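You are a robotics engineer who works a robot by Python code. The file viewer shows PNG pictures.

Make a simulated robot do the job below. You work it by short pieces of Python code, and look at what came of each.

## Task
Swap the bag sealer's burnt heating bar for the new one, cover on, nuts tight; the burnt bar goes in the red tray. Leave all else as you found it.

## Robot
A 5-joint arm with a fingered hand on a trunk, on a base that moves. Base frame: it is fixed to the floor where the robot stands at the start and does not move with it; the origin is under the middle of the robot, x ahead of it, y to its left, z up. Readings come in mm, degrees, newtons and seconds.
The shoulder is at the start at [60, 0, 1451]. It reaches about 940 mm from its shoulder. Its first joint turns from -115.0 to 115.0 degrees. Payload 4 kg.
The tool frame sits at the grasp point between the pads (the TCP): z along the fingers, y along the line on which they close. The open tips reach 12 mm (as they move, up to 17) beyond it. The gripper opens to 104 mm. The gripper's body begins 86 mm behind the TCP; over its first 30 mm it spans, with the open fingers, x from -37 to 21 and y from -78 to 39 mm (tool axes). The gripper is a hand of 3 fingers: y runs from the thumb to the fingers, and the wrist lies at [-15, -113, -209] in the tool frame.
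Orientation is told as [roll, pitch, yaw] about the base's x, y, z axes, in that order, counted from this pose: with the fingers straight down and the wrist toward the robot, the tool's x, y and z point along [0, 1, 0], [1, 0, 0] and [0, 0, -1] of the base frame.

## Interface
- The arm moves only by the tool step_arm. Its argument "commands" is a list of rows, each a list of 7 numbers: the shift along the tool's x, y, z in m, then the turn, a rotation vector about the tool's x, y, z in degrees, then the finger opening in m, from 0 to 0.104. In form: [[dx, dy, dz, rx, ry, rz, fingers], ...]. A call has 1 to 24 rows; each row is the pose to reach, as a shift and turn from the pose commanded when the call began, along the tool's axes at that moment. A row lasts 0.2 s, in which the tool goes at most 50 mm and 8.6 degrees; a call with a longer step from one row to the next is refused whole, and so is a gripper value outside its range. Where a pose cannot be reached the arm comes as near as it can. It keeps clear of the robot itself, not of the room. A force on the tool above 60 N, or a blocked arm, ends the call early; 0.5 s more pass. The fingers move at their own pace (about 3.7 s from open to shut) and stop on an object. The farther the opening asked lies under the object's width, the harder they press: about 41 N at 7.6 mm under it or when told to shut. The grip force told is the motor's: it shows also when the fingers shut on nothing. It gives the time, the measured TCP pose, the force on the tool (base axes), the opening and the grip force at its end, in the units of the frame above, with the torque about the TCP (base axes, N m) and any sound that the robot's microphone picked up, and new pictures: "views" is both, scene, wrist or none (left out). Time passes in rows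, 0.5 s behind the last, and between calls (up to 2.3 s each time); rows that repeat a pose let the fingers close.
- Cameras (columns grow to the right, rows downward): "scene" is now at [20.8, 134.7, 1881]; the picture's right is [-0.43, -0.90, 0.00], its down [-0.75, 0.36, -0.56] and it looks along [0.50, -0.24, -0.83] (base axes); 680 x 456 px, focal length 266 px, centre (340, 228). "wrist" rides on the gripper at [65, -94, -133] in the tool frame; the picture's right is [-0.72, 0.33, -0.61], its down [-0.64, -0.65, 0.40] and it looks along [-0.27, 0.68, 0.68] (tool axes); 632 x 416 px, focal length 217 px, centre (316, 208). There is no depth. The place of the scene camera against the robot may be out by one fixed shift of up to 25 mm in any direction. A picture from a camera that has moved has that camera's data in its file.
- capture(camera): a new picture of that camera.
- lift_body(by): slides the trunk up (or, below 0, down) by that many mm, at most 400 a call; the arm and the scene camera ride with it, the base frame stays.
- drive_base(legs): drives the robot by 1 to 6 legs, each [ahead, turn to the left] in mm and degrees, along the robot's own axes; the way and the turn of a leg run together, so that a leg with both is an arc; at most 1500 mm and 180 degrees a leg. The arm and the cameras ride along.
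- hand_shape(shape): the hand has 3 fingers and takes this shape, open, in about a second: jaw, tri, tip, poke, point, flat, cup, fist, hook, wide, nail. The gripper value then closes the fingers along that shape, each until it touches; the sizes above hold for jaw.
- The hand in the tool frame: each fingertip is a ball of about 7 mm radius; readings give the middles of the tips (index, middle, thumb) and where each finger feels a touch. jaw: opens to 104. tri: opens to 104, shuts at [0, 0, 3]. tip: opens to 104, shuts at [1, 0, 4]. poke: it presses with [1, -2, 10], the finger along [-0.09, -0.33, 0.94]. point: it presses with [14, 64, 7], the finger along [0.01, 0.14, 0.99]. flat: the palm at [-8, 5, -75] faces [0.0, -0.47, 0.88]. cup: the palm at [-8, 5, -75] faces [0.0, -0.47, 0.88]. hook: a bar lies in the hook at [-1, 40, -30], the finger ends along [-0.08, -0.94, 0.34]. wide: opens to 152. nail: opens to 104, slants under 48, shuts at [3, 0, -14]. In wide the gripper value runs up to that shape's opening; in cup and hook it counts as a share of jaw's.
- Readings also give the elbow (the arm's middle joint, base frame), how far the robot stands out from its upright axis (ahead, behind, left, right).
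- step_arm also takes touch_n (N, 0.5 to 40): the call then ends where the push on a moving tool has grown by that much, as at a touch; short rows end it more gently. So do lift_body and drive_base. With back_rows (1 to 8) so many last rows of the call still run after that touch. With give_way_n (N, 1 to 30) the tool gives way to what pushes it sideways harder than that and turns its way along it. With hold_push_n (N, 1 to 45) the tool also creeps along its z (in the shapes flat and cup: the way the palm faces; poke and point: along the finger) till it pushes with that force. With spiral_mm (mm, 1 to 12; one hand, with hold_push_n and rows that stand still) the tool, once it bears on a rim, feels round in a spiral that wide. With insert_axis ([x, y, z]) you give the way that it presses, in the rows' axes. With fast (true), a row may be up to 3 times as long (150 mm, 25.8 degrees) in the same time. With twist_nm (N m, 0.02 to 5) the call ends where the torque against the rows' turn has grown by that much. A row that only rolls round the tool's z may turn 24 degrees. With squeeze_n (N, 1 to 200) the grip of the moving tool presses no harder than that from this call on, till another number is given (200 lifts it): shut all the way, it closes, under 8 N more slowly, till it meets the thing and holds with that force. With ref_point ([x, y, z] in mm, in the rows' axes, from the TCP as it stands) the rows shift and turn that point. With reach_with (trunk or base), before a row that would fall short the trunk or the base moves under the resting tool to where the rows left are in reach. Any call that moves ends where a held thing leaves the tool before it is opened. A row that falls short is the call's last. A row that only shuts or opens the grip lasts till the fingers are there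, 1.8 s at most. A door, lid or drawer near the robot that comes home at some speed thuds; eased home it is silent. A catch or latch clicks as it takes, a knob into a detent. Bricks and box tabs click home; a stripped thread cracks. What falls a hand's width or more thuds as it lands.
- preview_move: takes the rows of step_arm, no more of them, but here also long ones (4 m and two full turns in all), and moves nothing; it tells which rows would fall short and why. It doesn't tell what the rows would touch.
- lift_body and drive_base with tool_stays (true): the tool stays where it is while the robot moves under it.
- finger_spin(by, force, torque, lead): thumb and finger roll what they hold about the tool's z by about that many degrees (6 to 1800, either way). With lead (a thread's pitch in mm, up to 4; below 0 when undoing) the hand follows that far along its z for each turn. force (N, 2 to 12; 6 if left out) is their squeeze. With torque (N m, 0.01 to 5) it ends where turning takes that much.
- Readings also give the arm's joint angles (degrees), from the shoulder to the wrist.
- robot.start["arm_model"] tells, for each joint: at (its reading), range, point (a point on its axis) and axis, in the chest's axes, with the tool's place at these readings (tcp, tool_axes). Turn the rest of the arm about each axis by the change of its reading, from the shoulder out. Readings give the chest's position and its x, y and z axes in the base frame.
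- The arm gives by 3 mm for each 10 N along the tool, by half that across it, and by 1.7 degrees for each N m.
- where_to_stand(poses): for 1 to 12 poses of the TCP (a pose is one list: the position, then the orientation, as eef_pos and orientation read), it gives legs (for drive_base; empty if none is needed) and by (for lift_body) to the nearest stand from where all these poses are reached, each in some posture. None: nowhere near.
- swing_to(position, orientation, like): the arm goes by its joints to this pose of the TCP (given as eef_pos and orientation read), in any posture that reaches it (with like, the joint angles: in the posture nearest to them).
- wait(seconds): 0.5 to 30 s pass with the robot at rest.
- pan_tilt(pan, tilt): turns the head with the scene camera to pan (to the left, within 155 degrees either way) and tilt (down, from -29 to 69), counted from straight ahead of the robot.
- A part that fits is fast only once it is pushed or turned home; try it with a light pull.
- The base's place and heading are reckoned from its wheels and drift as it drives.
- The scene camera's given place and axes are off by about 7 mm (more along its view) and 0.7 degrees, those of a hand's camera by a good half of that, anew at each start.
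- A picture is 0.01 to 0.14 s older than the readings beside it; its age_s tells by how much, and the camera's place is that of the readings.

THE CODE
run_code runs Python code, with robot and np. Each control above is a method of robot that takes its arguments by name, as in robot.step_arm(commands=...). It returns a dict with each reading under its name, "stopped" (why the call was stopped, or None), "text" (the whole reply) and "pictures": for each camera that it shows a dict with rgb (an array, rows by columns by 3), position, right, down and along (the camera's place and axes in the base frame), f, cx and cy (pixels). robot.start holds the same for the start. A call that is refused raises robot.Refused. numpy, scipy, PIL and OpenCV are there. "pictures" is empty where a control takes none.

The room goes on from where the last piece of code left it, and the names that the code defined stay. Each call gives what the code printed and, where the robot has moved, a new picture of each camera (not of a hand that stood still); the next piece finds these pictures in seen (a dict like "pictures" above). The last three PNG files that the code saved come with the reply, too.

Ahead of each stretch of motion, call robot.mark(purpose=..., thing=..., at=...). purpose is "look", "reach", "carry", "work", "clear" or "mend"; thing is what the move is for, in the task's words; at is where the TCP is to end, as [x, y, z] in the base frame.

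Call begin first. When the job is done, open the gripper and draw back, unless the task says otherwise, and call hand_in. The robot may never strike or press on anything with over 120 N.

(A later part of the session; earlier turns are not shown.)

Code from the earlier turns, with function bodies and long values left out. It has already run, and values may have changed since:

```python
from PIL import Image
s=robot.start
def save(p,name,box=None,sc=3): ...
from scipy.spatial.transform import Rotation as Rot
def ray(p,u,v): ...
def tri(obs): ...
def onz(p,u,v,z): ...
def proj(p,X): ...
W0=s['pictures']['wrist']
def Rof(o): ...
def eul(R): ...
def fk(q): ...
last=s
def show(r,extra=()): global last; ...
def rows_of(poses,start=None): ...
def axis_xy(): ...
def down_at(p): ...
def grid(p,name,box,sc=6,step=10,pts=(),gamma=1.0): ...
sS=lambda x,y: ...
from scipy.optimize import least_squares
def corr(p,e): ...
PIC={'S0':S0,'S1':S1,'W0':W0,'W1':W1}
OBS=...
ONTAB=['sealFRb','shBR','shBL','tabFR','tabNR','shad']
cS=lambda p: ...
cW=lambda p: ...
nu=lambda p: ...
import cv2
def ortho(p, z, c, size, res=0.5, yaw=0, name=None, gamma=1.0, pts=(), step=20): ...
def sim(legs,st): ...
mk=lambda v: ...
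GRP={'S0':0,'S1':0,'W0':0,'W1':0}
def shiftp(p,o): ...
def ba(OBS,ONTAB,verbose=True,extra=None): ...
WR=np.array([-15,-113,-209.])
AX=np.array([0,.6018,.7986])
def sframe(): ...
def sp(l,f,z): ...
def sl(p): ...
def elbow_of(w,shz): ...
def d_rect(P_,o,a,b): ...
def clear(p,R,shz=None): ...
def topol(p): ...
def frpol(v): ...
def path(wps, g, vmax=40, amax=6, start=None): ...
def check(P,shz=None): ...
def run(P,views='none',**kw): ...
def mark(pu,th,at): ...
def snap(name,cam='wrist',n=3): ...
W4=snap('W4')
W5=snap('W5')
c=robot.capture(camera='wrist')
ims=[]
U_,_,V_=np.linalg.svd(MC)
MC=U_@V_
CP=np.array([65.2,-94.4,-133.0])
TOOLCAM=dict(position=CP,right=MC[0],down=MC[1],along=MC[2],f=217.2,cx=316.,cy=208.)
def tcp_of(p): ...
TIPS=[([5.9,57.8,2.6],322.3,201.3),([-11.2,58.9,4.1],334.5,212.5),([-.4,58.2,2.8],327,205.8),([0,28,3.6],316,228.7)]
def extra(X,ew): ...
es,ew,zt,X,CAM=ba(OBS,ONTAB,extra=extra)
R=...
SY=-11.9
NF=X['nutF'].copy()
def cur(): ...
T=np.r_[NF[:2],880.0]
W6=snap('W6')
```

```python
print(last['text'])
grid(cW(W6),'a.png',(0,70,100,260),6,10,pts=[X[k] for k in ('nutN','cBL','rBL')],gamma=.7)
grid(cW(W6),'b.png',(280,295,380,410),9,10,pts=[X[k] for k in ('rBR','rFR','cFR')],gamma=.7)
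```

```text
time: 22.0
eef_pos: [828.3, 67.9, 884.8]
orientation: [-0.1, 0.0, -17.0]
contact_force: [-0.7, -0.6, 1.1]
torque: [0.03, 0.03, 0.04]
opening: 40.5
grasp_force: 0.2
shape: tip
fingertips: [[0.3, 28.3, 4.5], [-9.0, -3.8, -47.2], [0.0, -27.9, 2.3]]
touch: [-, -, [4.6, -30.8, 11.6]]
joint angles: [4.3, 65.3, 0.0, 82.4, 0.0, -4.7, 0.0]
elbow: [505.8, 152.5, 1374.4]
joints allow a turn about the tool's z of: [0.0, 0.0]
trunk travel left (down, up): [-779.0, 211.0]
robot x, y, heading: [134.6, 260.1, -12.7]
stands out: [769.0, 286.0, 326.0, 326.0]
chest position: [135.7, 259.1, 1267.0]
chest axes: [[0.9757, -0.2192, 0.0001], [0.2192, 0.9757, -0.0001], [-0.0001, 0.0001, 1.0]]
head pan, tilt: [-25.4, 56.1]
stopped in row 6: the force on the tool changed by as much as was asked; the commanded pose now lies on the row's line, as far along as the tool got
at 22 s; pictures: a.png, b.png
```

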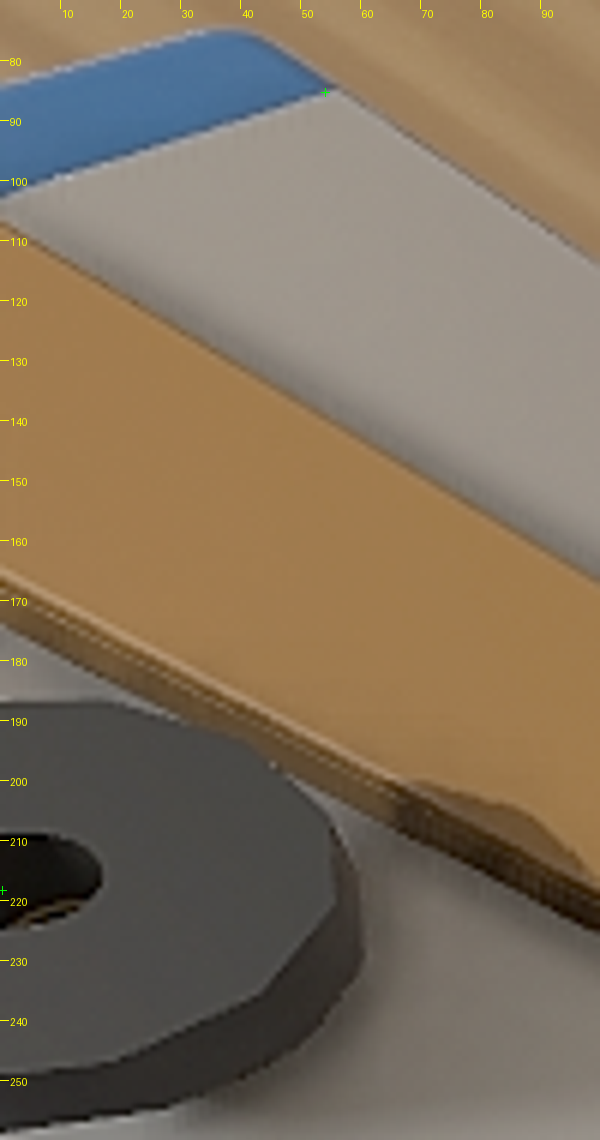

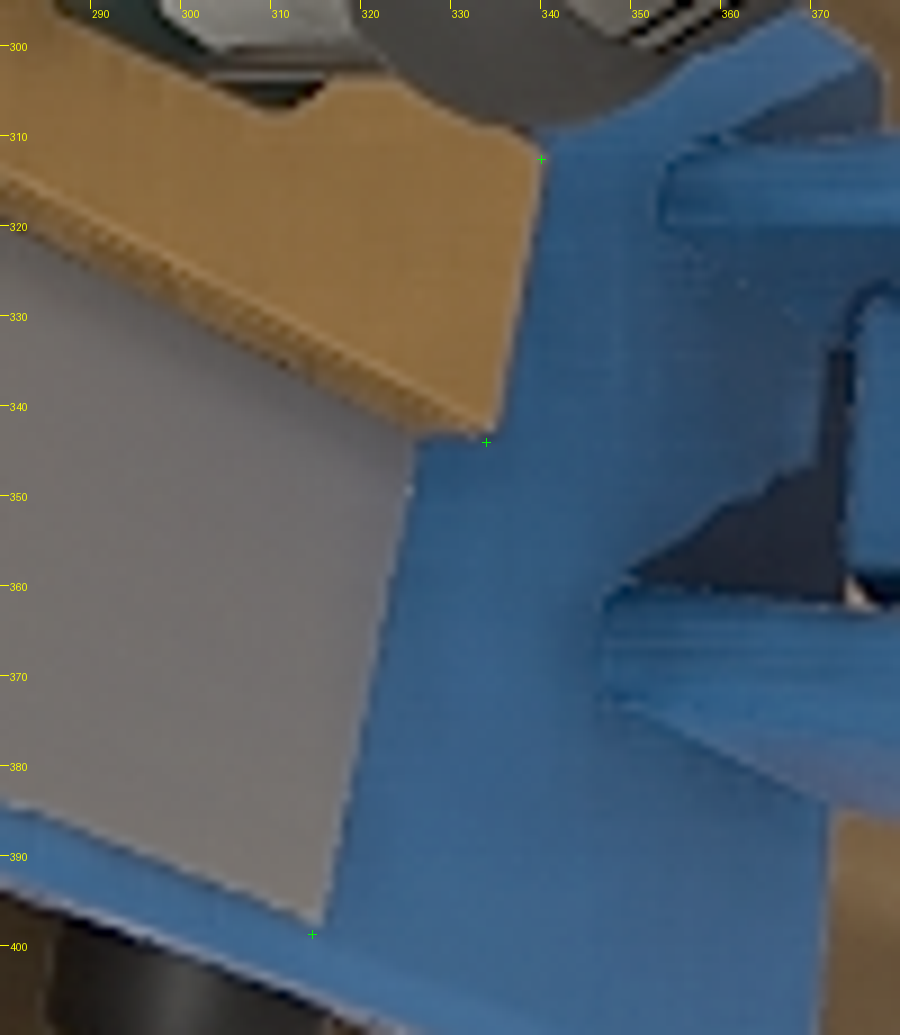

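```python
OBS['nutF'].append(('W6',305.4,253.6));OBS['cBL'].append(('W6',56.3,84.3));OBS['rBR'].append(('W6',340.7,311.6));OBS['rFR'].append(('W6',335.1,343.0));OBS['cFR'].append(('W6',315.7,397.8))
mark('work','far nut',cur()[0])
r=show(robot.finger_spin(by=-360,force=10,lead=-0.5));print(r['text'])
W7=snap('W7');print(tcp_of(W7)[0])
grid(cW(W7),'a.png',(260,200,360,300),9,10,pts=[NF],gamma=.6)
```

```text
{'stopped': 'the wrist has no room to roll', 'time': 24.7, 'eef_pos': [828.4, 67.5, 884.9], 'orientation': [-0.1, 0.0, -17.0], 'contact_force': [0.5, -0.2, 1.1], 'torque': [0.01, 0.01, -0.04], 'opening': 20.9, 'grasp_force': 7.7, 'joint angles': [4.4, 65.3, 0.0, 82.4, 0.0, -4.8, 0.0], 'robot x, y, heading': [134.6, 260.1, -12.7], 'chest position': [135.9, 259.0, 1267.0]}
time: 24.7
eef_pos: [828.4, 67.5, 884.9]
orientation: [-0.1, 0.0, -17.0]
contact_force: [0.5, -0.2, 1.1]
mean force: [0.37, -0.47, 1.13]
torque: [0.01, 0.01, -0.04]
opening: 20.9
grasp_force: 7.7
shape: tip
fingertips: [[1.1, 12.6, 4.8], [-9.0, -1.9, -57.4], [0.2, -24.1, 2.4]]
touch: [[2.3, 7.7, 4.0], -, [1.4, -19.0, 3.9]]
joint angles: [4.4, 65.3, 0.0, 82.4, 0.0, -4.8, 0.0]
elbow: [505.8, 152.5, 1374.4]
trunk travel left (down, up): [-779.0, 211.0]
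robot x, y, heading: [134.6, 260.1, -12.7]
stands out: [761.0, 286.0, 326.0, 326.0]
chest position: [135.9, 259.0, 1267.0]
chest axes: [[0.9757, -0.2192, -0.0001], [0.2192, 0.9757, 0.0], [0.0, 0.0, 1.0]]
head pan, tilt: [-25.4, 56.1]
fingers rolled: 0.0
strokes: 0
stopped: the wrist has no room to roll
[828.79918662  67.34277405 884.47904503]
at 25 s; pictures: scene, wrist, a.png
```

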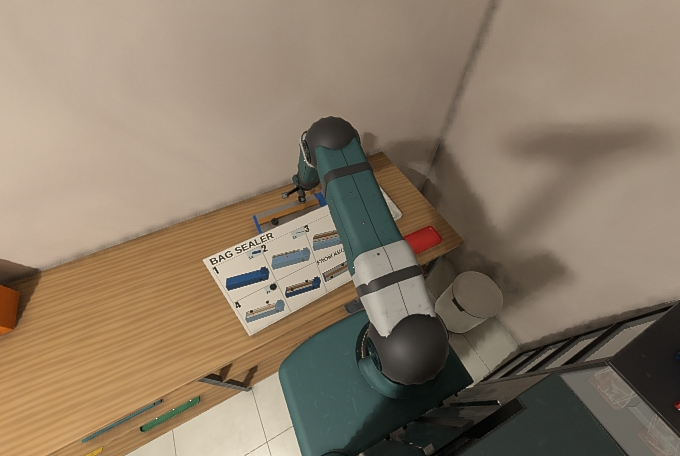

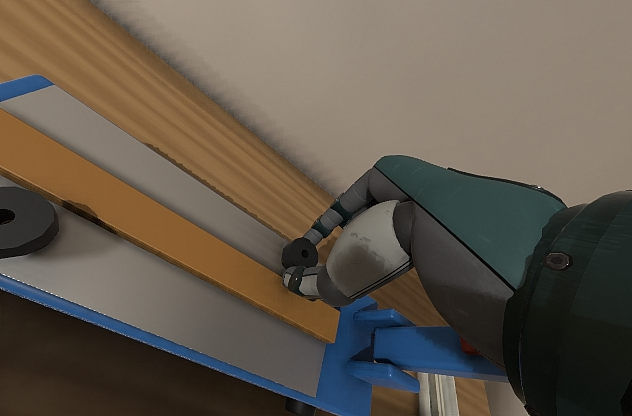

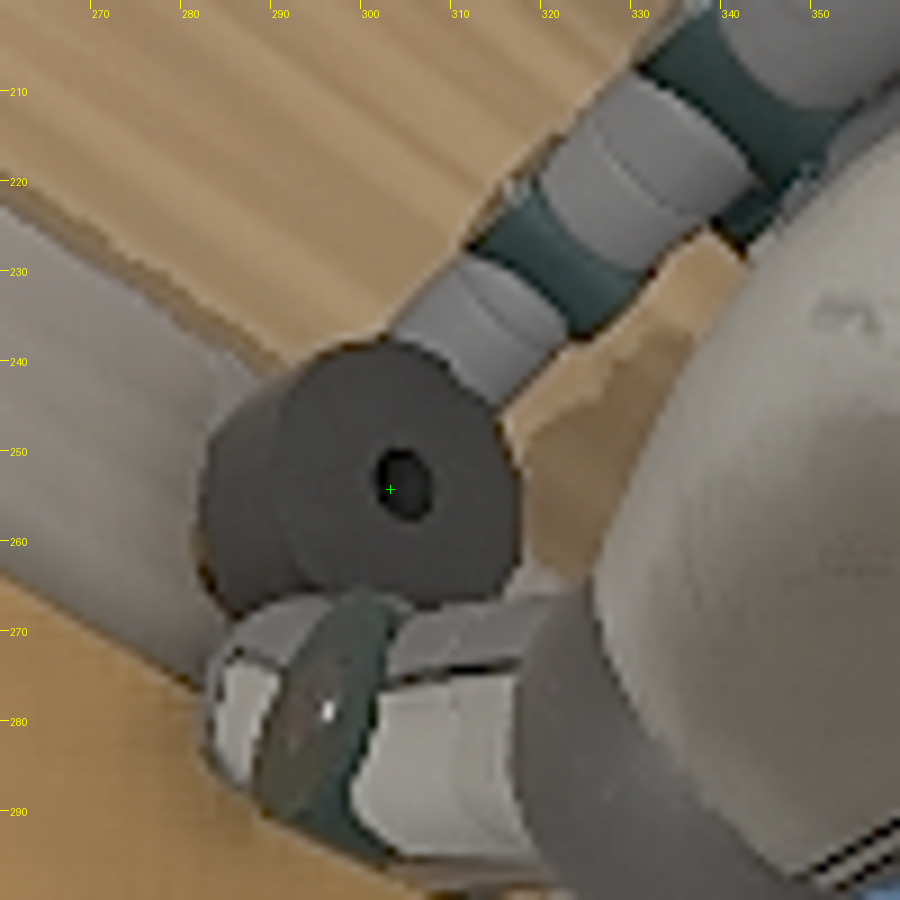

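```python
p7,R7=tcp_of(W7);nut_touch=p7+R7@np.array([4.2,-5.7,0])
def ba(OBS,ONTAB,verbose=(),extra=None):
    names=list(OBS);X0=[X[n] if n in X else tri([(PIC[k],u,v) for k,u,v in OBS[n]])[0] for n in names];ng=max(GRP.values())+1
    used=sorted({o[0] for n in names for o in OBS[n]});n0=13+3*ng;n1=n0+6*len(used)
    def cams(x):
        C={}
        for i,k in enumerate(used):
            c=corr({a:b for a,b in PIC[k].items()},(x[:6] if k[0]=='S' else x[6:12])+x[n0+6*i:n0+6*i+6])
            C[k]=shiftp(c,x[13+3*GRP[k]:16+3*GRP[k]]) if k in GRP else c
        return C
    def f(x):
        es,ew,zt=x[:6],x[6:12],x[12];Xx=x[n1:].reshape(-1,3);C=cams(x)
        r=[*(es[:3]/14),*(es[3:]/.5),*(ew[:3]/4),*(ew[3:]/.3),*(x[13:n0]/np.tile([20,20,2],ng)),*(x[n0:n1]/np.tile([.45]*3+[.06]*3,len(used)))]
        for n,P_ in zip(names,Xx):
            for k,u,v in OBS[n]: r+=list((proj(C[k],P_)-[u,v])/.4)
            if n in ONTAB: r.append((P_[2]-zt)/1.5)
        if extra: r+=list(extra(dict(zip(names,Xx)),ew))
        return np.array(r)
    o=least_squares(f,np.r_[np.zeros(12),800,np.zeros(n1-13),np.ravel(X0)],loss='soft_l1',max_nfev=25)
    x=o.x;sd=np.sqrt(np.diag(np.linalg.pinv(o.jac.T@o.jac)))
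    print('es',x[:6].round(2),'ew',x[6:12].round(2),'+-',sd[6:12].round(2),'zt',x[12].round(1),'cost',round(o.cost,1))
    Xn=dict(zip(names,x[n1:].reshape(-1,3)));C=cams(x)
    for n in verbose: print(n,Xn[n].round(1),sl(Xn[n]),'max res',max((round(float(np.linalg.norm(proj(C[k],Xn[n])-[u,v])),1),k) for k,u,v in OBS[n]))
    return x[:6],x[6:12],x[12],Xn,C
TIPS[3]=([.3,28.3,4.5],316.3,228.0)
def extra(X,ew):
    c=corr(TOOLCAM,ew);r=[]
    for P_,u,v in TIPS: r+=list((proj(c,P_)-[u,v])/1.5)
    for a,b in (('nutF','nutN'),('cBL','cFL'),('cBL','cFR'),('rBL','rFL'),('rBL','rBR'),('rBR','rFR')): r.append((X[a][2]-X[b][2])/.3)
    r.append((X['rBR'][2]-872.8)/.4);d=R7.T@(X['nutF']-nut_touch);r+=[d[0]/1.2,d[1]/.4]
    return r
es,ew,zt,X,CAM=ba(OBS,ONTAB,('nutF','nutN','cBL','cFL','cFR','rBL','rFL','rBR','rFR','shTR','shTL','holeN','holeF'),extra=extra);print(np.round(extra(X,ew),1))
def pose_at(Q,psi=0,delta=0,t=(0,0,0)):
    Q=np.array(Q,float);c=axis_xy();ph=np.arctan2(*(Q[:2]-c)[::-1]);ps,de=np.radians([psi,delta])
    A,B=np.cos(de)*np.cos(ps),np.sin(de);e=np.arctan2(B,A)+np.arccos(np.clip(AX[1]/np.hypot(A,B),-1,1))
    for _ in range(12):
        y=np.array([np.cos(de)*np.cos(ph+ps),np.cos(de)*np.sin(ph+ps),-np.sin(de)]);a=np.array([np.cos(e)*np.cos(ph),np.cos(e)*np.sin(ph),-np.sin(e)])
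        z=a-(a@y)*y;z/=np.linalg.norm(z);R=np.array([np.cross(y,z),y,z]).T
        p=Q-R@np.array(t,float);w=p+R@WR;ph=np.arctan2(*(w[:2]-c)[::-1])
    return p,R
for nm in ('nutF','nutN'):
  for de in (0,8):
    print(nm,de,[(ps,[int(v) for v in clear(*pose_at(np.r_[X[nm][:2],881],ps,de,(0,0,4)))[:2]]) for ps in (-40,-30,-20,-10,0,10,20,30,40)])
```

```text
es [ 2.38 -1.85 11.2   0.39  0.23 -0.44] ew [ 2.78  0.82  0.2   0.24 -0.07 -0.12] +- [0.85 0.78 1.13 0.15 0.15 0.13] zt 798.3 cost 33.9
nutF [824.6  70.8 885.5] [-63.8  27.9 885.5] max res (0.6, 'W1')
nutN [790.4 211.1 885.5] [ 66.5 -34.5 885.5] max res (0.2, 'W4')
cBL [878.2 251.8 861.5] [124.4  43.1 861.5] max res (0.2, 'W6')
cFL [787.5 270.2 861.5] [123.8 -49.5 861.5] max res (0.2, 'W3')
cFR [737.4  30.1 861.5] [-121.5  -49.   861.5] max res (0.5, 'W3')
rBL [844.  258.1 872.6] [123.5   8.3 872.6] max res (0.2, 'W5')
rFL [820.7 262.9 872.6] [123.4 -15.5 872.6] max res (0.0, 'W4')
rBR [794.   19.5 872.6] [-120.2    8.6  872.6] max res (0.2, 'W6')
rFR [771.   24.3 872.6] [-120.3  -15.   872.6] max res (0.3, 'W5')
shTR [ 605.4   41.  1063.4] [-138.1 -180.4 1063.4] max res (0.4, 'S2')
shTL [ 662.3  462.4 1063.6] [ 285.9 -211.7 1063.6] max res (0.1, 'S2')
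holeN [ 578.8 -205.9  809.7] [-385.1 -155.6  809.7] max res (0.7, 'S0')
holeF [ 786.3 -240.9  810.5] [-376.6   54.8  810.5] max res (0.3, 'W1')
[ 0.4  0.1 -0.1  0.   0.3 -0.2 -0.3 -0.5 -0.  -0.   0.   0.  -0.2  0.
 -0.4 -1.8  1.6]
nutF 0 [(-40, [-22, -1]), (-30, [12, 11]), (-20, [36, 27]), (-10, [50, 35]), (0, [57, 40]), (10, [58, 47]), (20, [51, 56]), (30, [34, 55]), (40, [2, 46])]
nutF 8 [(-40, [15, -1]), (-30, [48, 16]), (-20, [66, 25]), (-10, [78, 28]), (0, [84, 34]), (10, [85, 42]), (20, [80, 51]), (30, [68, 54]), (40, [43, 46])]
nutN 0 [(-40, [-36, 132]), (-30, [-28, 140]), (-20, [-4, 152]), (-10, [11, 167]), (0, [18, 172]), (10, [18, 179]), (20, [9, 189]), (30, [-11, 187]), (40, [-37, 178])]
nutN 8 [(-40, [-25, 130]), (-30, [11, 140]), (-20, [32, 153]), (-10, [45, 162]), (0, [52, 168]), (10, [46, 175]), (20, [36, 184]), (30, [26, 186]), (40, [-3, 178])]
at 25 s; pictures: none, as the robot has not moved
```

```python
SC=np.r_[((X['nutF']+X['nutN'])/2)[:2],860]
NF=np.array([824.4,71.5,878.9]);TP=(0,0,4)
def arc(Q,a,b,de,g,Q2=None,step=6.0,t=TP):
    n=int(np.ceil(abs(b-a)/step));Q=np.array(Q,float);Q2=Q if Q2 is None else np.array(Q2,float)
    aa=np.linspace(a,b,61);Rs=[pose_at(Q,x,de,t)[1] for x in aa]
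    c=np.r_[0,np.cumsum([np.degrees(Rot.from_matrix(A.T@B).magnitude()) for A,B in zip(Rs,Rs[1:])])]
    n=max(1,int(np.ceil(c[-1]/step)))
    return [(*pose_at(Q+(Q2-Q)*k/n,np.interp(c[-1]*k/n,c,aa),de,t),g) for k in range(1,n+1)]
p,R=cur();Q0=p+R@np.array(TP)
P=[(*pose_at(Q0+(NF-Q0)*min(1,k/2)*[1,1,0]+[0,0,(NF[2]-Q0[2])*k/5+.8*(k<5)],-25*k/5,8*k/5,TP),31) for k in range(1,6)]
P+=[(*P[-1][:2],0)]
check(P);mark('reach','far nut',P[-1][0])
r=run(P,squeeze_n=15);print(r['fingertips'],r.get('touch'))
W8=snap('W8')
def nutview(ps,Qs,name='a.png',zs=None,gamma=.5):
    ims=[]
    for i,p in enumerate(ps):
        ortho(cW(p),885.5 if zs is None else zs[i],Qs,(60,60),.12,SY,'t.png',gamma=gamma,pts=[Qs],step=10);ims.append(np.array(Image.open('t.png')))
    Image.fromarray(np.hstack(ims)).save(name)
nutview([W6,W8],NF)
```

```text
6 rows; min clearance sheet/lever/wall [57. 23. 99.]
{'stopped': None, 'time': 27.6, 'eef_pos': [824.0, 70.7, 881.2], 'orientation': [16.7, 7.9, -43.3], 'contact_force': [0.6, -0.3, 0.9], 'torque': [-0.03, -0.05, 0.0], 'opening': 21.4, 'grasp_force': 7.2, 'joint angles': [5.6, 65.6, 0.0, 82.3, 0.0, -0.7, 31.6], 'robot x, y, heading': [134.6, 260.1, -12.7], 'chest position': [135.9, 259.1, 1267.0]}
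[[0.3, 16.9, 3.9], [-8.7, -4.4, -51.6], [0.2, -19.6, 2.7]] [[-0.5, 13.0, 3.1], None, [0.7, -14.6, 4.3]]
at 28 s; pictures: scene, wrist, t.png, a.png
```

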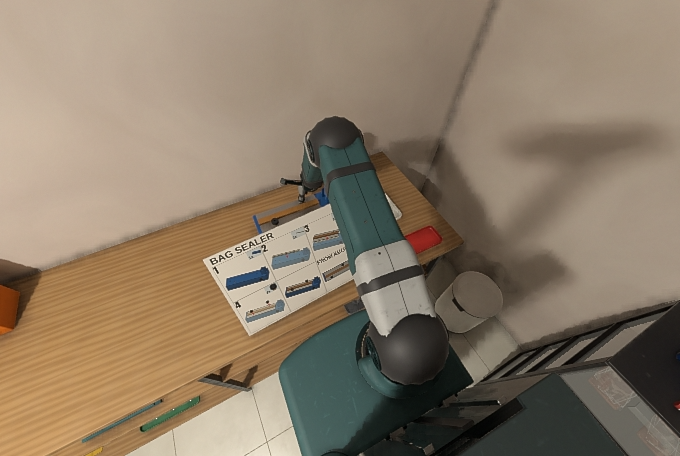

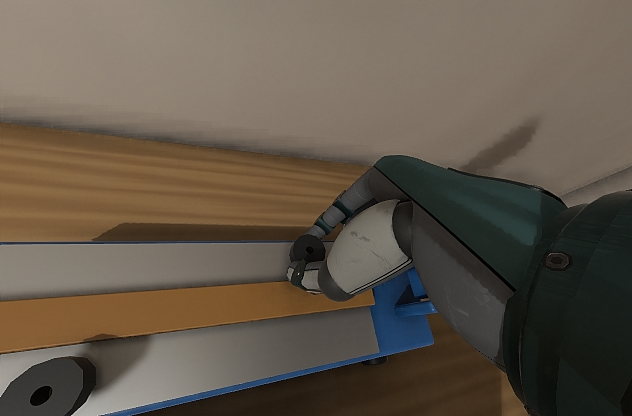

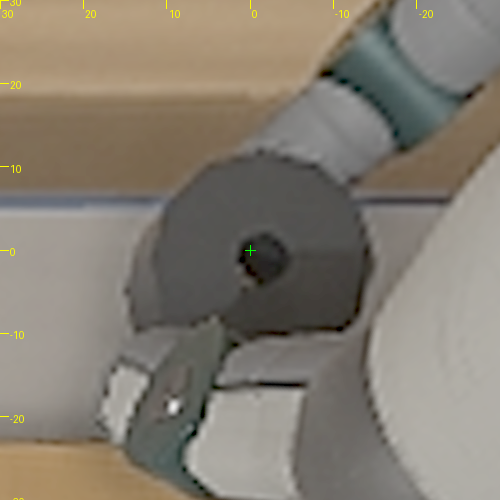

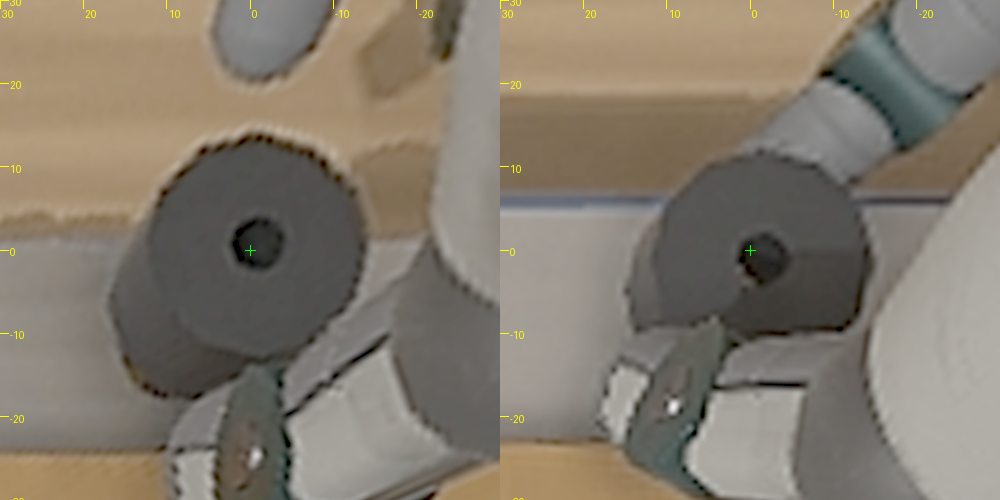

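```python
import os
def nutview(ps,Qs,name='a.png',zs=None,gamma=.5):
    ims=[]
    for i,p in enumerate(ps):
        ortho(cW(p),885.5 if zs is None else zs[i],Qs,(50,50),.12,SY,'/tmp/t.png',gamma=gamma,pts=[Qs],step=10);ims.append(np.array(Image.open('/tmp/t.png')))
    Image.fromarray(np.hstack(ims)).save(name)
CMD=P[-1][:2]
def run(P,views='none',quiet=False,**kw):
    global CMD,last
    for i in range(0,len(P),24):
        Pi=P[i:i+24]
        r=robot.step_arm(commands=rows_of(Pi,CMD),views=views if i+24>=len(P) else 'none',**kw);last=r
        CMD=Pi[-1][:2] if not r['stopped'] else cur()
        if not quiet or r['stopped']: brief(r)
        if r['stopped']: break
    return r
def brief(r):
    p,R=cur()
    print('t',r['time'],'stop',r['stopped'],'pos',r['eef_pos'],'ori',r['orientation'],'err',(p-CMD[0]).round(1),Rot.from_matrix(R@CMD[1].T).as_rotvec(degrees=True).round(1),'F',r.get('mean force',r['contact_force']),'T',r['torque'],'open',r['opening'],'gf',r['grasp_force'],'tips',r['fingertips'][0],r['fingertips'][2],'touch',r.get('touch'),[ (k,r[k]) for k in r if 'sound' in k or 'heard' in k])
P=arc(NF,-25,-10,8,0,step=4);mark('work','far nut',pose_at(NF,33,8,TP)[0])
r=run(P,twist_nm=0.9);W9=snap('W9');nutview([W8,W9],NF)
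```

```text
t 29.3 stop None pos [823.6, 70.8, 881.5] ori [6.3, 7.6, -27.6] err [-1.1 -0.1 -1.3] [-0.1 -0.4 -0.1] F [1.4, -0.9, -1.7] T [0.0, -0.04, -0.07] open 21.2 gf 6.3 tips [1.3, 17.0, 4.4] [1.3, -17.8, 2.9] touch [[1.0, 13.0, 5.1], None, [1.5, -13.5, 2.0]] []
at 29 s; pictures: scene, wrist, t.png, a.png
```

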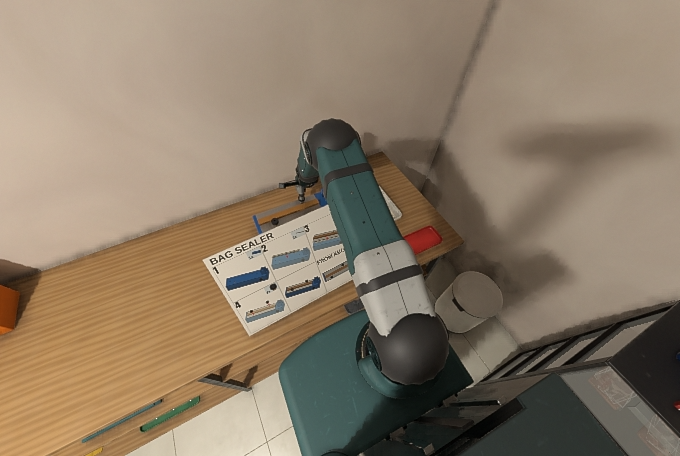

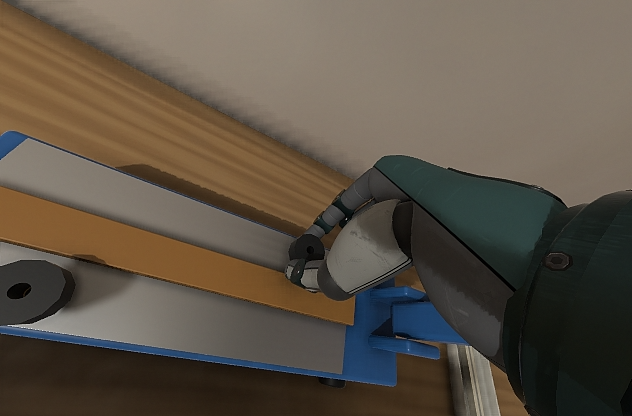

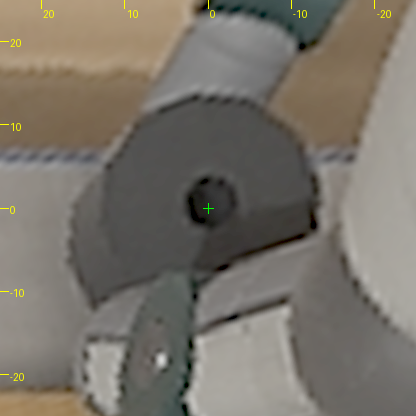

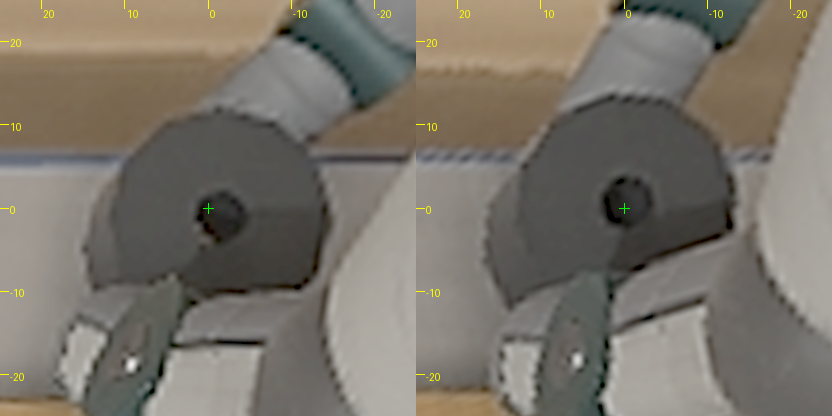

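```python
from scipy.ndimage import map_coordinates,gaussian_filter1d
def samp(p,uv):
    a=np.asarray(p['rgb']).astype(float);sh=uv.shape[:-1];uv=uv.reshape(-1,2)
    return np.stack([map_coordinates(a[...,c],[uv[:,1]-.5,uv[:,0]-.5],order=1,mode='nearest') for c in range(3)],-1).reshape(*sh,3)
def nutprof(c,Q,z,a0=-75,a1=40):
    Q=np.array(Q[:2],float);d=Q-c['position'][:2];va=np.degrees(np.arctan2(d[1],d[0]))
    an=np.radians(va+np.arange(-70,71,1.5));rr=np.arange(10,16,.1)
    for it in range(4):
        Pw=np.stack([Q[0]+np.outer(np.cos(an),rr),Q[1]+np.outer(np.sin(an),rr),np.full((len(an),len(rr)),z)],-1)
        I=samp(c,proj(c,Pw.reshape(-1,3)).reshape(len(an),len(rr),2)).mean(-1)
        G=gaussian_filter1d(I,3,axis=1,order=1);k=G.argmax(1);w=G.max(1);re=rr[k]
        m=(w>.6)&(k>2)&(k<len(rr)-3)
        A=np.c_[np.cos(an),np.sin(an),np.cos(12*an),np.sin(12*an)]
        o=least_squares(lambda x:(A@x+12.85-re)[m],np.zeros(4),loss='soft_l1',f_scale=.15);x=o.x;Q=Q+x[:2]
    return Q,np.degrees(np.arctan2(x[3],x[2]))/12%30,np.hypot(x[2],x[3]),m.mean(),np.median(abs(o.fun))
for k in ('W5','W6','W7','W8','W9'): print(k,[np.round(v,2) for v in nutprof(cW(PIC[k]),NF,885.5)])
```

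```text
W5 [array([824.58,  70.71]), np.float64(20.68), np.float64(0.2), np.float64(0.97), np.float64(0.16)]
W6 [array([825.1 ,  70.02]), np.float64(17.26), np.float64(0.12), np.float64(1.0), np.float64(0.13)]
W7 [array([825.04,  70.08]), np.float64(20.57), np.float64(0.2), np.float64(1.0), np.float64(0.13)]
W8 [array([823.07,  69.84]), np.float64(17.88), np.float64(0.2), np.float64(1.0), np.float64(0.16)]
W9 [array([825.14,  70.75]), np.float64(28.9), np.float64(0.17), np.float64(1.0), np.float64(0.1)]
at 29 s; pictures: none, as the robot has not moved
```

```python
LOG=[]
def rec(tag,Q,z=885.5):
    p=snap('W%d'%(len([k for k in PIC if k[0]=='W'])),n=2);LOG.append((tag,p))
    print('   ',tag,[np.round(v,2).tolist() for v in nutprof(cW(p),Q,z)]);return p
def stroke(Q,a,b,de=8,dz=0.,gopen=30,twist=0.9,**kw):
    # from b (gripping): open, wind back to a, grip, turn to b
    P=[(*CMD,gopen)]+arc(Q,b,a,de,gopen,step=8.2);P+=[(*P[-1][:2],0)]
    P+=arc(Q,a,b,de,0,Q2=np.array(Q)+[0,0,dz],step=7.5)
    return run(P,twist_nm=twist,**kw) if twist else run(P,**kw)
r=run(arc(NF,-10,33,8,0,step=7),twist_nm=.9);rec('s1',NF)
Qn=NF.copy()
for i in range(3):
    r=stroke(Qn,-25,33,dz=.15,twist=None);Qn[2]+=.15;rec('s%d'%(i+2),NF)
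    if r['stopped']: break
nutview([LOG[0][1],LOG[-1][1]],NF)
```

```text
t 31.6 stop None pos [823.2, 74.3, 882.9] ori [-23.8, 7.9, 18.8] err [-1.2  1.1  0.4] [-0.1 -0.1  0. ] F [1.1, 0.9, 1.2] T [0.01, 0.07, -0.08] open 21.4 gf 6.5 tips [0.2, 17.5, 4.6] [1.2, -19.7, 3.1] touch [[0.3, 11.7, 3.4], None, [2.0, -16.5, 5.3]] []
    s1 [[826.97, 70.92], 9.36, 0.2, 0.88, 0.27]
t 38.3 stop None pos [822.9, 74.1, 882.7] ori [-23.9, 7.7, 18.9] err [-1.5  0.9  0. ] [-0.1 -0.4  0.1] F [1.5, -1.9, 1.1] T [0.02, -0.07, -0.02] open 20.8 gf 15.2 tips [0.2, 17.5, 4.6] [0.0, -17.7, 2.4] touch [[-0.2, 13.0, 5.3], None, [0.0, -12.7, 2.0]] []
    s2 [[826.62, 70.46], 4.58, 0.26, 0.9, 0.36]
t 45.0 stop None pos [823.8, 73.5, 881.9] ori [-23.8, 7.8, 18.7] err [-0.6  0.3 -0.9] [-0.  -0.2 -0.1] F [-1.5, -0.4, 0.6] T [0.01, 0.0, -0.05] open 18.3 gf 7.6 tips [0.2, 17.5, 4.6] [0.5, -18.2, 2.9] touch [[0.4, 13.2, 4.6], None, [1.8, -13.3, 3.3]] []
    s3 [[827.48, 70.17], 5.79, 0.2, 0.87, 0.29]
t 51.7 stop None pos [822.9, 74.0, 882.3] ori [-23.8, 7.9, 18.8] err [-1.5  0.8 -0.7] [-0.1 -0.1  0. ] F [-2.1, 1.1, 0.4] T [0.02, -0.02, 0.01] open 23.4 gf 13.3 tips [-0.3, 17.7, 4.2] [1.0, -18.7, 3.2] touch [[-1.2, 13.3, 4.7], None, [-0.1, -12.7, 2.7]] []
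    s4 [[826.19, 71.07], 12.74, 0.13, 0.87, 0.17]
at 52 s; pictures: scene, wrist, t.png, a.png
```

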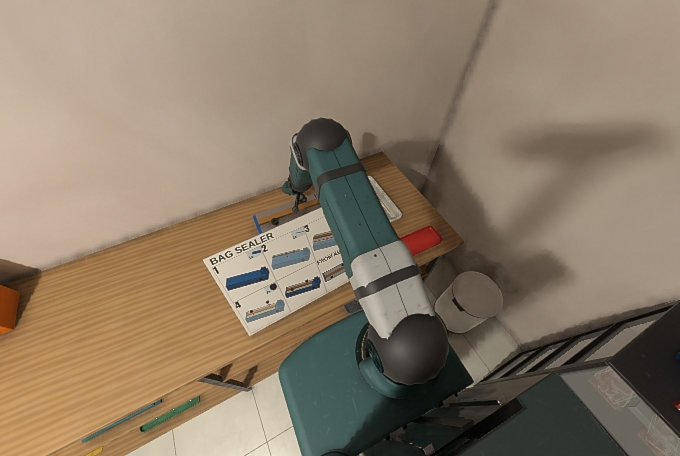

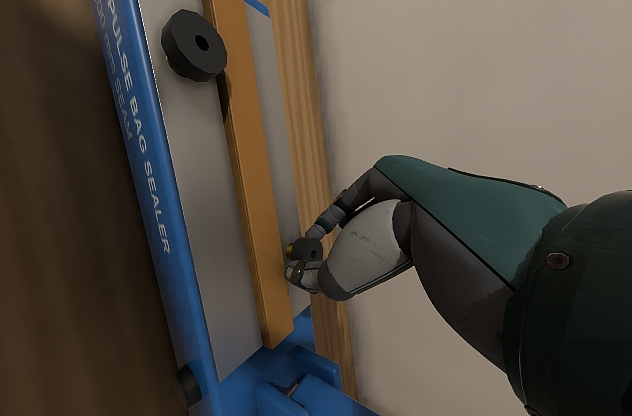

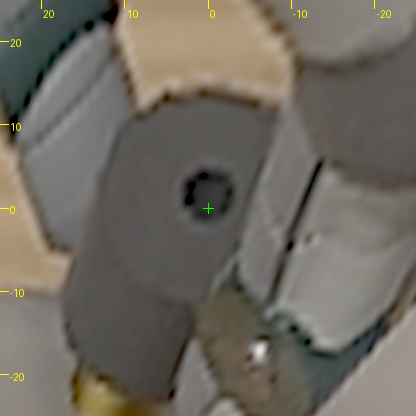

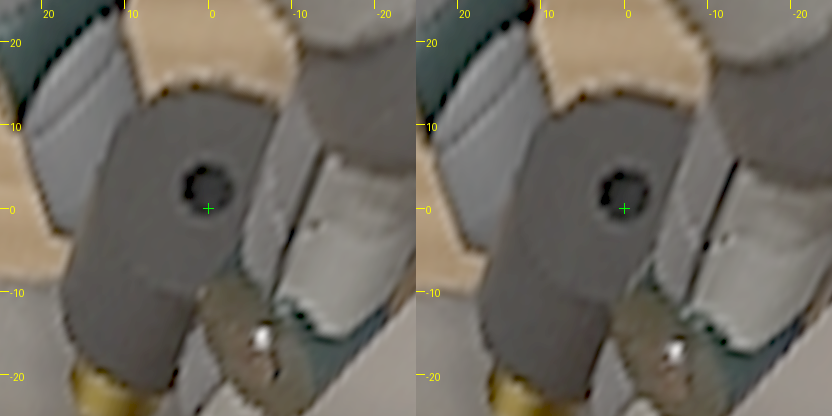

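```python
def edge_meas(c,A,B,n=14,w=4.0,sign=0,mask=None):
    # subpixel edge points near the projected segment A-B
    t=np.linspace(.06,.94,n)[:,None];Pw=A+(B-A)*t
    ok=((Pw-c['position'])@c['along'])>20;Pw=Pw[ok]
    if not len(Pw): return []
    uv=proj(c,Pw);tg=proj(c,Pw+(B-A)*1e-3)-uv;tg/=np.linalg.norm(tg,axis=1)[:,None];nm=np.c_[-tg[:,1],tg[:,0]]
    ss=np.arange(-w-2,w+2.01,.1);out=[]
    for P_,u,n_,t_ in zip(Pw,uv,nm,tg):
        if not(6<u[0]<626 and 6<u[1]<410): continue
        if HMASK[int(u[1]),int(u[0])]: continue
        I=samp(c,u+ss[:,None,None]*n_+np.arange(-2,2.1,1)[None,:,None]*t_).mean(1)
        G=np.linalg.norm(gaussian_filter1d(I,5,axis=0,order=1),axis=1);G=G*np.exp(-.5*(ss/(1.2*w))**2);G[abs(ss)>w]=0;k=G.argmax()
        if G[k]>.9 and abs(ss[k])<w-.15: out.append((P_,u+ss[k]*n_,n_))
    return out
HMASK=np.zeros((416,632),'uint8');cv2.fillPoly(HMASK,[np.array([(275,295),(275,235),(315,195),(380,148),(632,180),(632,416),(510,416),(490,372),(435,330),(405,285),(350,318),(305,315)])],1)
def cover_segs():
    a,b,r_=122.7,46.3,11.9
    return [(sp(a,-b,861.5),sp(-a,-b,861.5),20),(sp(-a,-b,861.5),sp(-a,-16,861.5),8),(sp(a,-b,861.5),sp(a,-16,861.5),8),(sp(a,24,861.5),sp(a,b,861.5),6),
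            (sp(121.9,r_,872.6),sp(-121.9,r_,872.6),24),(sp(121.9,r_,872.6),sp(121.9,-r_,872.6),6),(sp(-121.9,r_,872.6),sp(-121.9,-r_,872.6),6)]
def register(p,segs,verbose=False):
    c0=cW(p);e=np.zeros(6)
    for w in (4,2.):
        c=corr(c0,e);M=[m for A,B,n in segs for m in edge_meas(c,A,B,n,w)]
        Pw,uv,nm=[np.array([m[i] for m in M]) for i in range(3)]
        o=least_squares(lambda e:np.r_[((proj(corr(c0,e),Pw)-uv)*nm).sum(1)/.4,e[:3]/1.0,e[3:]/.1],e,loss='soft_l1');e=o.x
    if verbose: print('reg',len(M),(corr(c0,e)['position']-c0['position']).round(2),e[3:].round(2),'med',np.median(abs(o.fun[:-6])*.4).round(2))
    return corr(c0,e)
def hole(c,Q,z,rad=5.0):
    Q=np.array(Q[:2],float)
    for _ in range(3):
        g=np.arange(-rad,rad+.01,.2);xx,yy=np.meshgrid(g,g);Pw=np.stack([Q[0]+xx,Q[1]+yy,np.full(xx.shape,z)],-1)
        I=samp(c,proj(c,Pw.reshape(-1,3)).reshape(*xx.shape,2)).mean(-1);m=np.hypot(xx,yy)<rad
        lo,hi=np.percentile(I[m],12),np.percentile(I[m],65);w=np.clip((hi-I)/(hi-lo)-.25,0,.5)*m
        Q=Q+[(w*xx).sum()/w.sum(),(w*yy).sum()/w.sum()]
    return Q
def nutz(c,Q,z=885.5):
    h=np.r_[hole(c,Q,z),z];d=h-c['position'];t=(np.array(Q[:2])-h[:2])@d[:2]/(d[:2]@d[:2]);x=h+t*d
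    return round(x[2],2),(x[:2]-Q[:2]).round(2)
for k,p in [(k,PIC[k]) for k in ('W4','W5','W6','W7','W8','W9')]+LOG:
    c=register(p,cover_segs(),True);print(k,nutz(c,X['nutF']))
```

```text
reg 75 [ 0.02 -1.09  0.66] [-0.05 -0.01  0.2 ] med 0.3
W4 (np.float64(886.29), array([-0.37, -0.24]))
reg 55 [ 0.41 -0.33  0.66] [-0.2   0.    0.23] med 0.31
W5 (np.float64(885.93), array([-0.46, -0.37]))
reg 51 [-0.31 -0.25  0.3 ] [-0.2  -0.01  0.34] med 0.27
W6 (np.float64(885.72), array([-0.58, -0.46]))
reg 51 [-0.31 -0.23  0.25] [-0.21 -0.01  0.34] med 0.3
W7 (np.float64(885.69), array([-0.65, -0.52]))
reg 37 [2.01 1.21 1.76] [-0.02  0.    0.14] med 0.08
W8 (np.float64(885.99), array([0.27, 0.15]))
reg 46 [ 0.98 -0.44  0.56] [-0.46 -0.04  0.12] med 0.21
W9 (np.float64(885.34), array([-0.65, -0.35]))
reg 41 [-1.69  0.25 -0.2 ] [-0.29  0.07  0.08] med 0.22
s1 (np.float64(885.56), array([-0.1 , -0.14]))
reg 37 [-1.74  0.96  0.51] [-0.33  0.05  0.08] med 0.22
s2 (np.float64(885.87), array([-0.03, -0.04]))
reg 37 [-1.26  0.21 -0.49] [-0.11  0.05 -0.02] med 0.2
s3 (np.float64(886.17), array([0.03, 0.04]))
reg 54 [-1.73 -0.65  0.11] [-0.08  0.13  0.32] med 0.32
s4 (np.float64(885.8), array([-0.4 , -0.54]))
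at 52 s; pictures: none, as the robot has not moved
```

```python
keys=['W3','W4','W5','W6','W8','W9','W10','W11','W12','W13']
def cover_segs(m=None):
    x,y,yaw,a,b,zp,ar,r_,zr=MOD if m is None else m
    A=np.radians(yaw);Lv=np.array([-np.sin(A),np.cos(A),0]);Fv=np.array([np.cos(A),np.sin(A),0]);q=lambda l,f,z:np.array([x,y,z])+l*Lv+f*Fv
    return [(q(a,-b,zp),q(-a,-b,zp),20),(q(-a,-b,zp),q(-a,-16,zp),8),(q(a,-b,zp),q(a,-16,zp),8),(q(a,24,zp),q(a,b,zp),6),
            (q(ar,r_,zr),q(-ar,r_,zr),24),(q(ar,r_,zr),q(ar,-r_,zr),6),(q(-ar,r_,zr),q(-ar,-r_,zr),6)]
MOD=np.array([SC[0],SC[1],SY,122.7,46.3,861.5,121.9,11.9,872.6])
D={}
for k in keys:
    c=register(PIC[k],cover_segs());M=[]
    for i,(A,B,n) in enumerate(cover_segs()):
        for P_,u,nm in edge_meas(c,A,B,n,2.): M.append((i,(P_-A)@(B-A)/((B-A)@(B-A)),*u,*nm))
    Hs=[]
    for j,nmz in enumerate(('nutF','nutN')):
        u=proj(c,X[nmz])
        if 15<u[0]<620 and 10<u[1]<402 and (j==1 or k in keys[:6]): Hs.append((j,proj(c,np.r_[hole(c,X[nmz],885.5),885.5])))
    D[k]=(np.array(M),Hs)
def fj(x):
    e=x[:6];m=x[6:15];N=np.array([[x[15],x[16],x[19]],[x[17],x[18],x[19]]]);S_=cover_segs(m);A=np.array([a[0] for a in S_]);B=np.array([a[1] for a in S_])
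    r=[(e-ew)/[2,2,2,.25,.25,.25],x[20:]/np.tile([.55]*3+[.07]*3,len(keys)),[(m[8]-872.8)/.5]]
    c=corr(TOOLCAM,e)
    for P_,u,v in TIPS: r.append((proj(c,P_)-[u,v])/1.5)
    for i,k in enumerate(keys):
        c=corr(PIC[k],e+x[20+6*i:26+6*i]);M,Hs=D[k];ii=M[:,0].astype(int)
        Pw=A[ii]+(B-A)[ii]*M[:,1:2];r.append(((proj(c,Pw)-M[:,2:4])*M[:,4:6]).sum(1)/.5)
        for j,u in Hs: r.append((proj(c,N[j])-u)/.25)
    return np.concatenate(r)
o=least_squares(fj,np.r_[ew,MOD,X['nutF'][:2],X['nutN'][:2],885.5,np.zeros(6*len(keys))],loss='soft_l1');x=o.x;sd=np.sqrt(np.diag(np.linalg.pinv(o.jac.T@o.jac)))
np.set_printoptions(suppress=True,linewidth=150)
print(o.cost,len(o.fun));print(x[:20].round(2));print(sd[:20].round(2));print(x[20:].reshape(-1,6).round(2))
ew=x[:6].copy();MOD=x[6:15].copy();X['nutF']=np.array([x[15],x[16],x[19]]);X['nutN']=np.array([x[17],x[18],x[19]]);ZN=x[19]
for k in keys: print(k,nutz(register(PIC[k],cover_segs()),X['nutF']))
c=register(PIC['W13'],cover_segs());grid(c,'a.png',(140,0,400,416),3,20,pts=[A+(B-A)*t for A,B,n in cover_segs() for t in np.linspace(0,1,n//2)]+[X['nutF'],X['nutN']],gamma=.7)
```

```text
32.274270477641466 641
[  2.1    0.25  -1.41   0.3   -0.14  -0.27 787.3  146.48 -11.57 122.47  25.82 862.49 122.06  31.84 872.9  824.46  72.07 789.85 212.59 885.98]
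[ 0.49  0.68  0.97  0.16  0.09  0.16 13.81  2.85  0.22  0.33 14.03  0.52  0.34 14.05  0.49  0.69  0.53  0.9   0.7   0.54]
[[-0.16  0.   -0.07  0.01 -0.03 -0.01]
 [ 0.3  -0.1   0.51  0.01  0.05  0.  ]
 [ 0.14 -0.37  0.26  0.02  0.01  0.01]
 [-0.2   0.07  0.03 -0.   -0.01  0.05]
 [-1.17 -0.86  0.69  0.03 -0.02  0.01]
 [ 0.17  0.36  0.25 -0.   -0.01 -0.01]
 [-0.22  0.38 -0.41 -0.03 -0.02 -0.03]
 [-0.04 -0.09 -1.41 -0.01 -0.   -0.03]
 [-0.47 -0.14 -0.54  0.02 -0.   -0.11]
 [ 0.53  0.1  -0.08 -0.02 -0.    0.07]]
W3 (np.float64(886.26), array([-0.06, -0.04]))
W4 (np.float64(886.19), array([0.09, 0.06]))
W5 (np.float64(886.07), array([0.18, 0.14]))
W6 (np.float64(885.98), array([0.29, 0.23]))
W8 (np.float64(886.05), array([-0.08, -0.05]))
W9 (np.float64(885.53), array([-0.3 , -0.17]))
W10 (np.float64(885.89), array([0.15, 0.2 ]))
W11 (np.float64(886.1), array([0.13, 0.17]))
W12 (np.float64(886.27), array([0.19, 0.25]))
W13 (np.float64(886.35), array([0.17, 0.23]))
at 52 s; pictures: a.png
```

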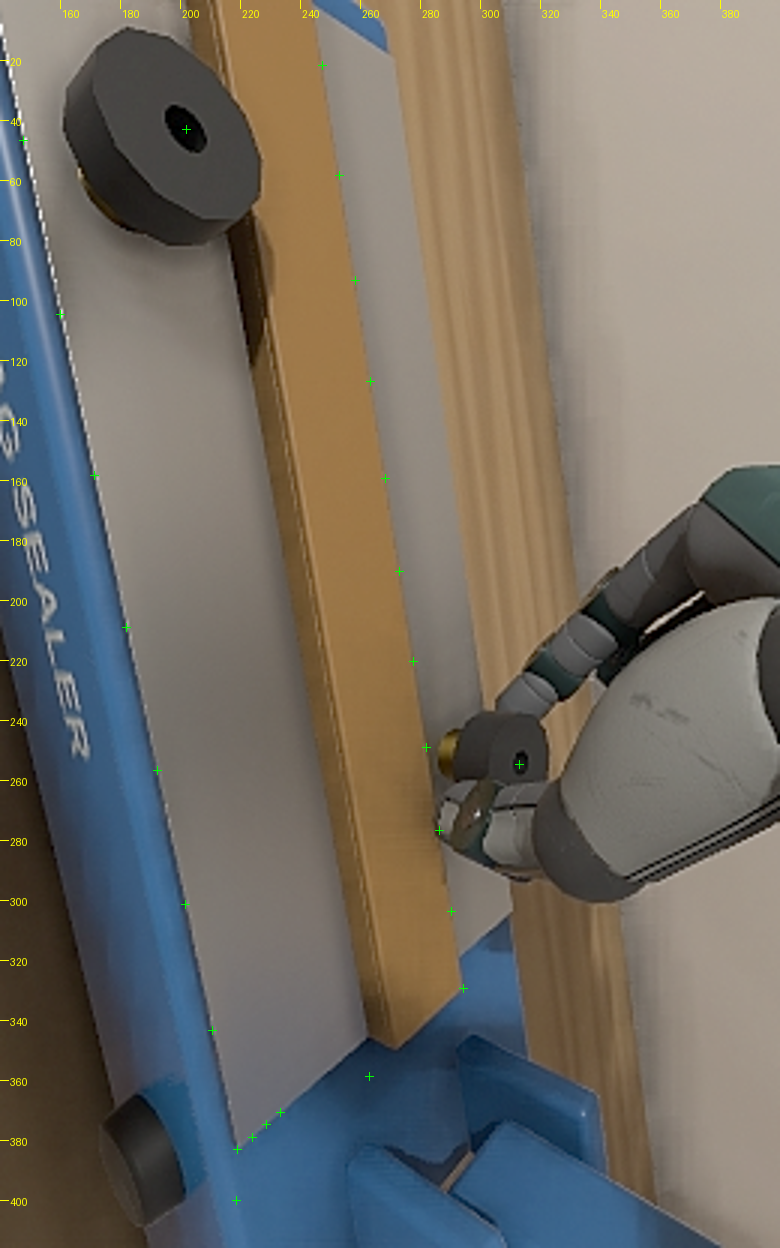

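```python
SC=np.r_[((X['nutF']+X['nutN'])/2)[:2],860];SY=MOD[2];Lv,Fv=sframe();d=(SC[:2]-MOD[:2]);df=d@Fv[:2];print('offset along',d@Lv[:2])
MOD[:2]+=df*Fv[:2];MOD[4]+=df;MOD[7]-=df;print(MOD.round(2),sl(X['nutF']),sl(X['nutN']))
def sheet(c,x0,x1,y0,y1,res,name):
    a=X['shTR']-X['shTL'];a/=np.linalg.norm(a);b=X['shBL']-X['shTL'];b-=a*(a@b);b/=np.linalg.norm(b)
    xx,yy=np.meshgrid(np.arange(x0,x1,res),np.arange(y0,y1,res));Pw=X['shTL']+xx[...,None]*a+yy[...,None]*b
    uv=proj(c,Pw.reshape(-1,3)).reshape(*xx.shape,2).astype('float32')-.5
    im=cv2.remap(np.asarray(c['rgb']),uv[...,0],uv[...,1],cv2.INTER_CUBIC);Image.fromarray((255*(im/255)**.8).astype('uint8')).save(name)
sheet(CAM['W2'],180,290,60,150,.09,'a.png');sheet(CAM['W2'],280,415,60,160,.11,'b.png');sheet(CAM['W0'],5,145,60,160,.12,'c.png')
```

```text
offset along -0.08533124437377408
[807.17 142.41 -11.57 122.47  46.1  862.49 122.06  11.55 872.9 ] [-65.4  31.  886. ] [ 65.4 -31.  886. ]
at 52 s; pictures: a.png, b.png, c.png
```

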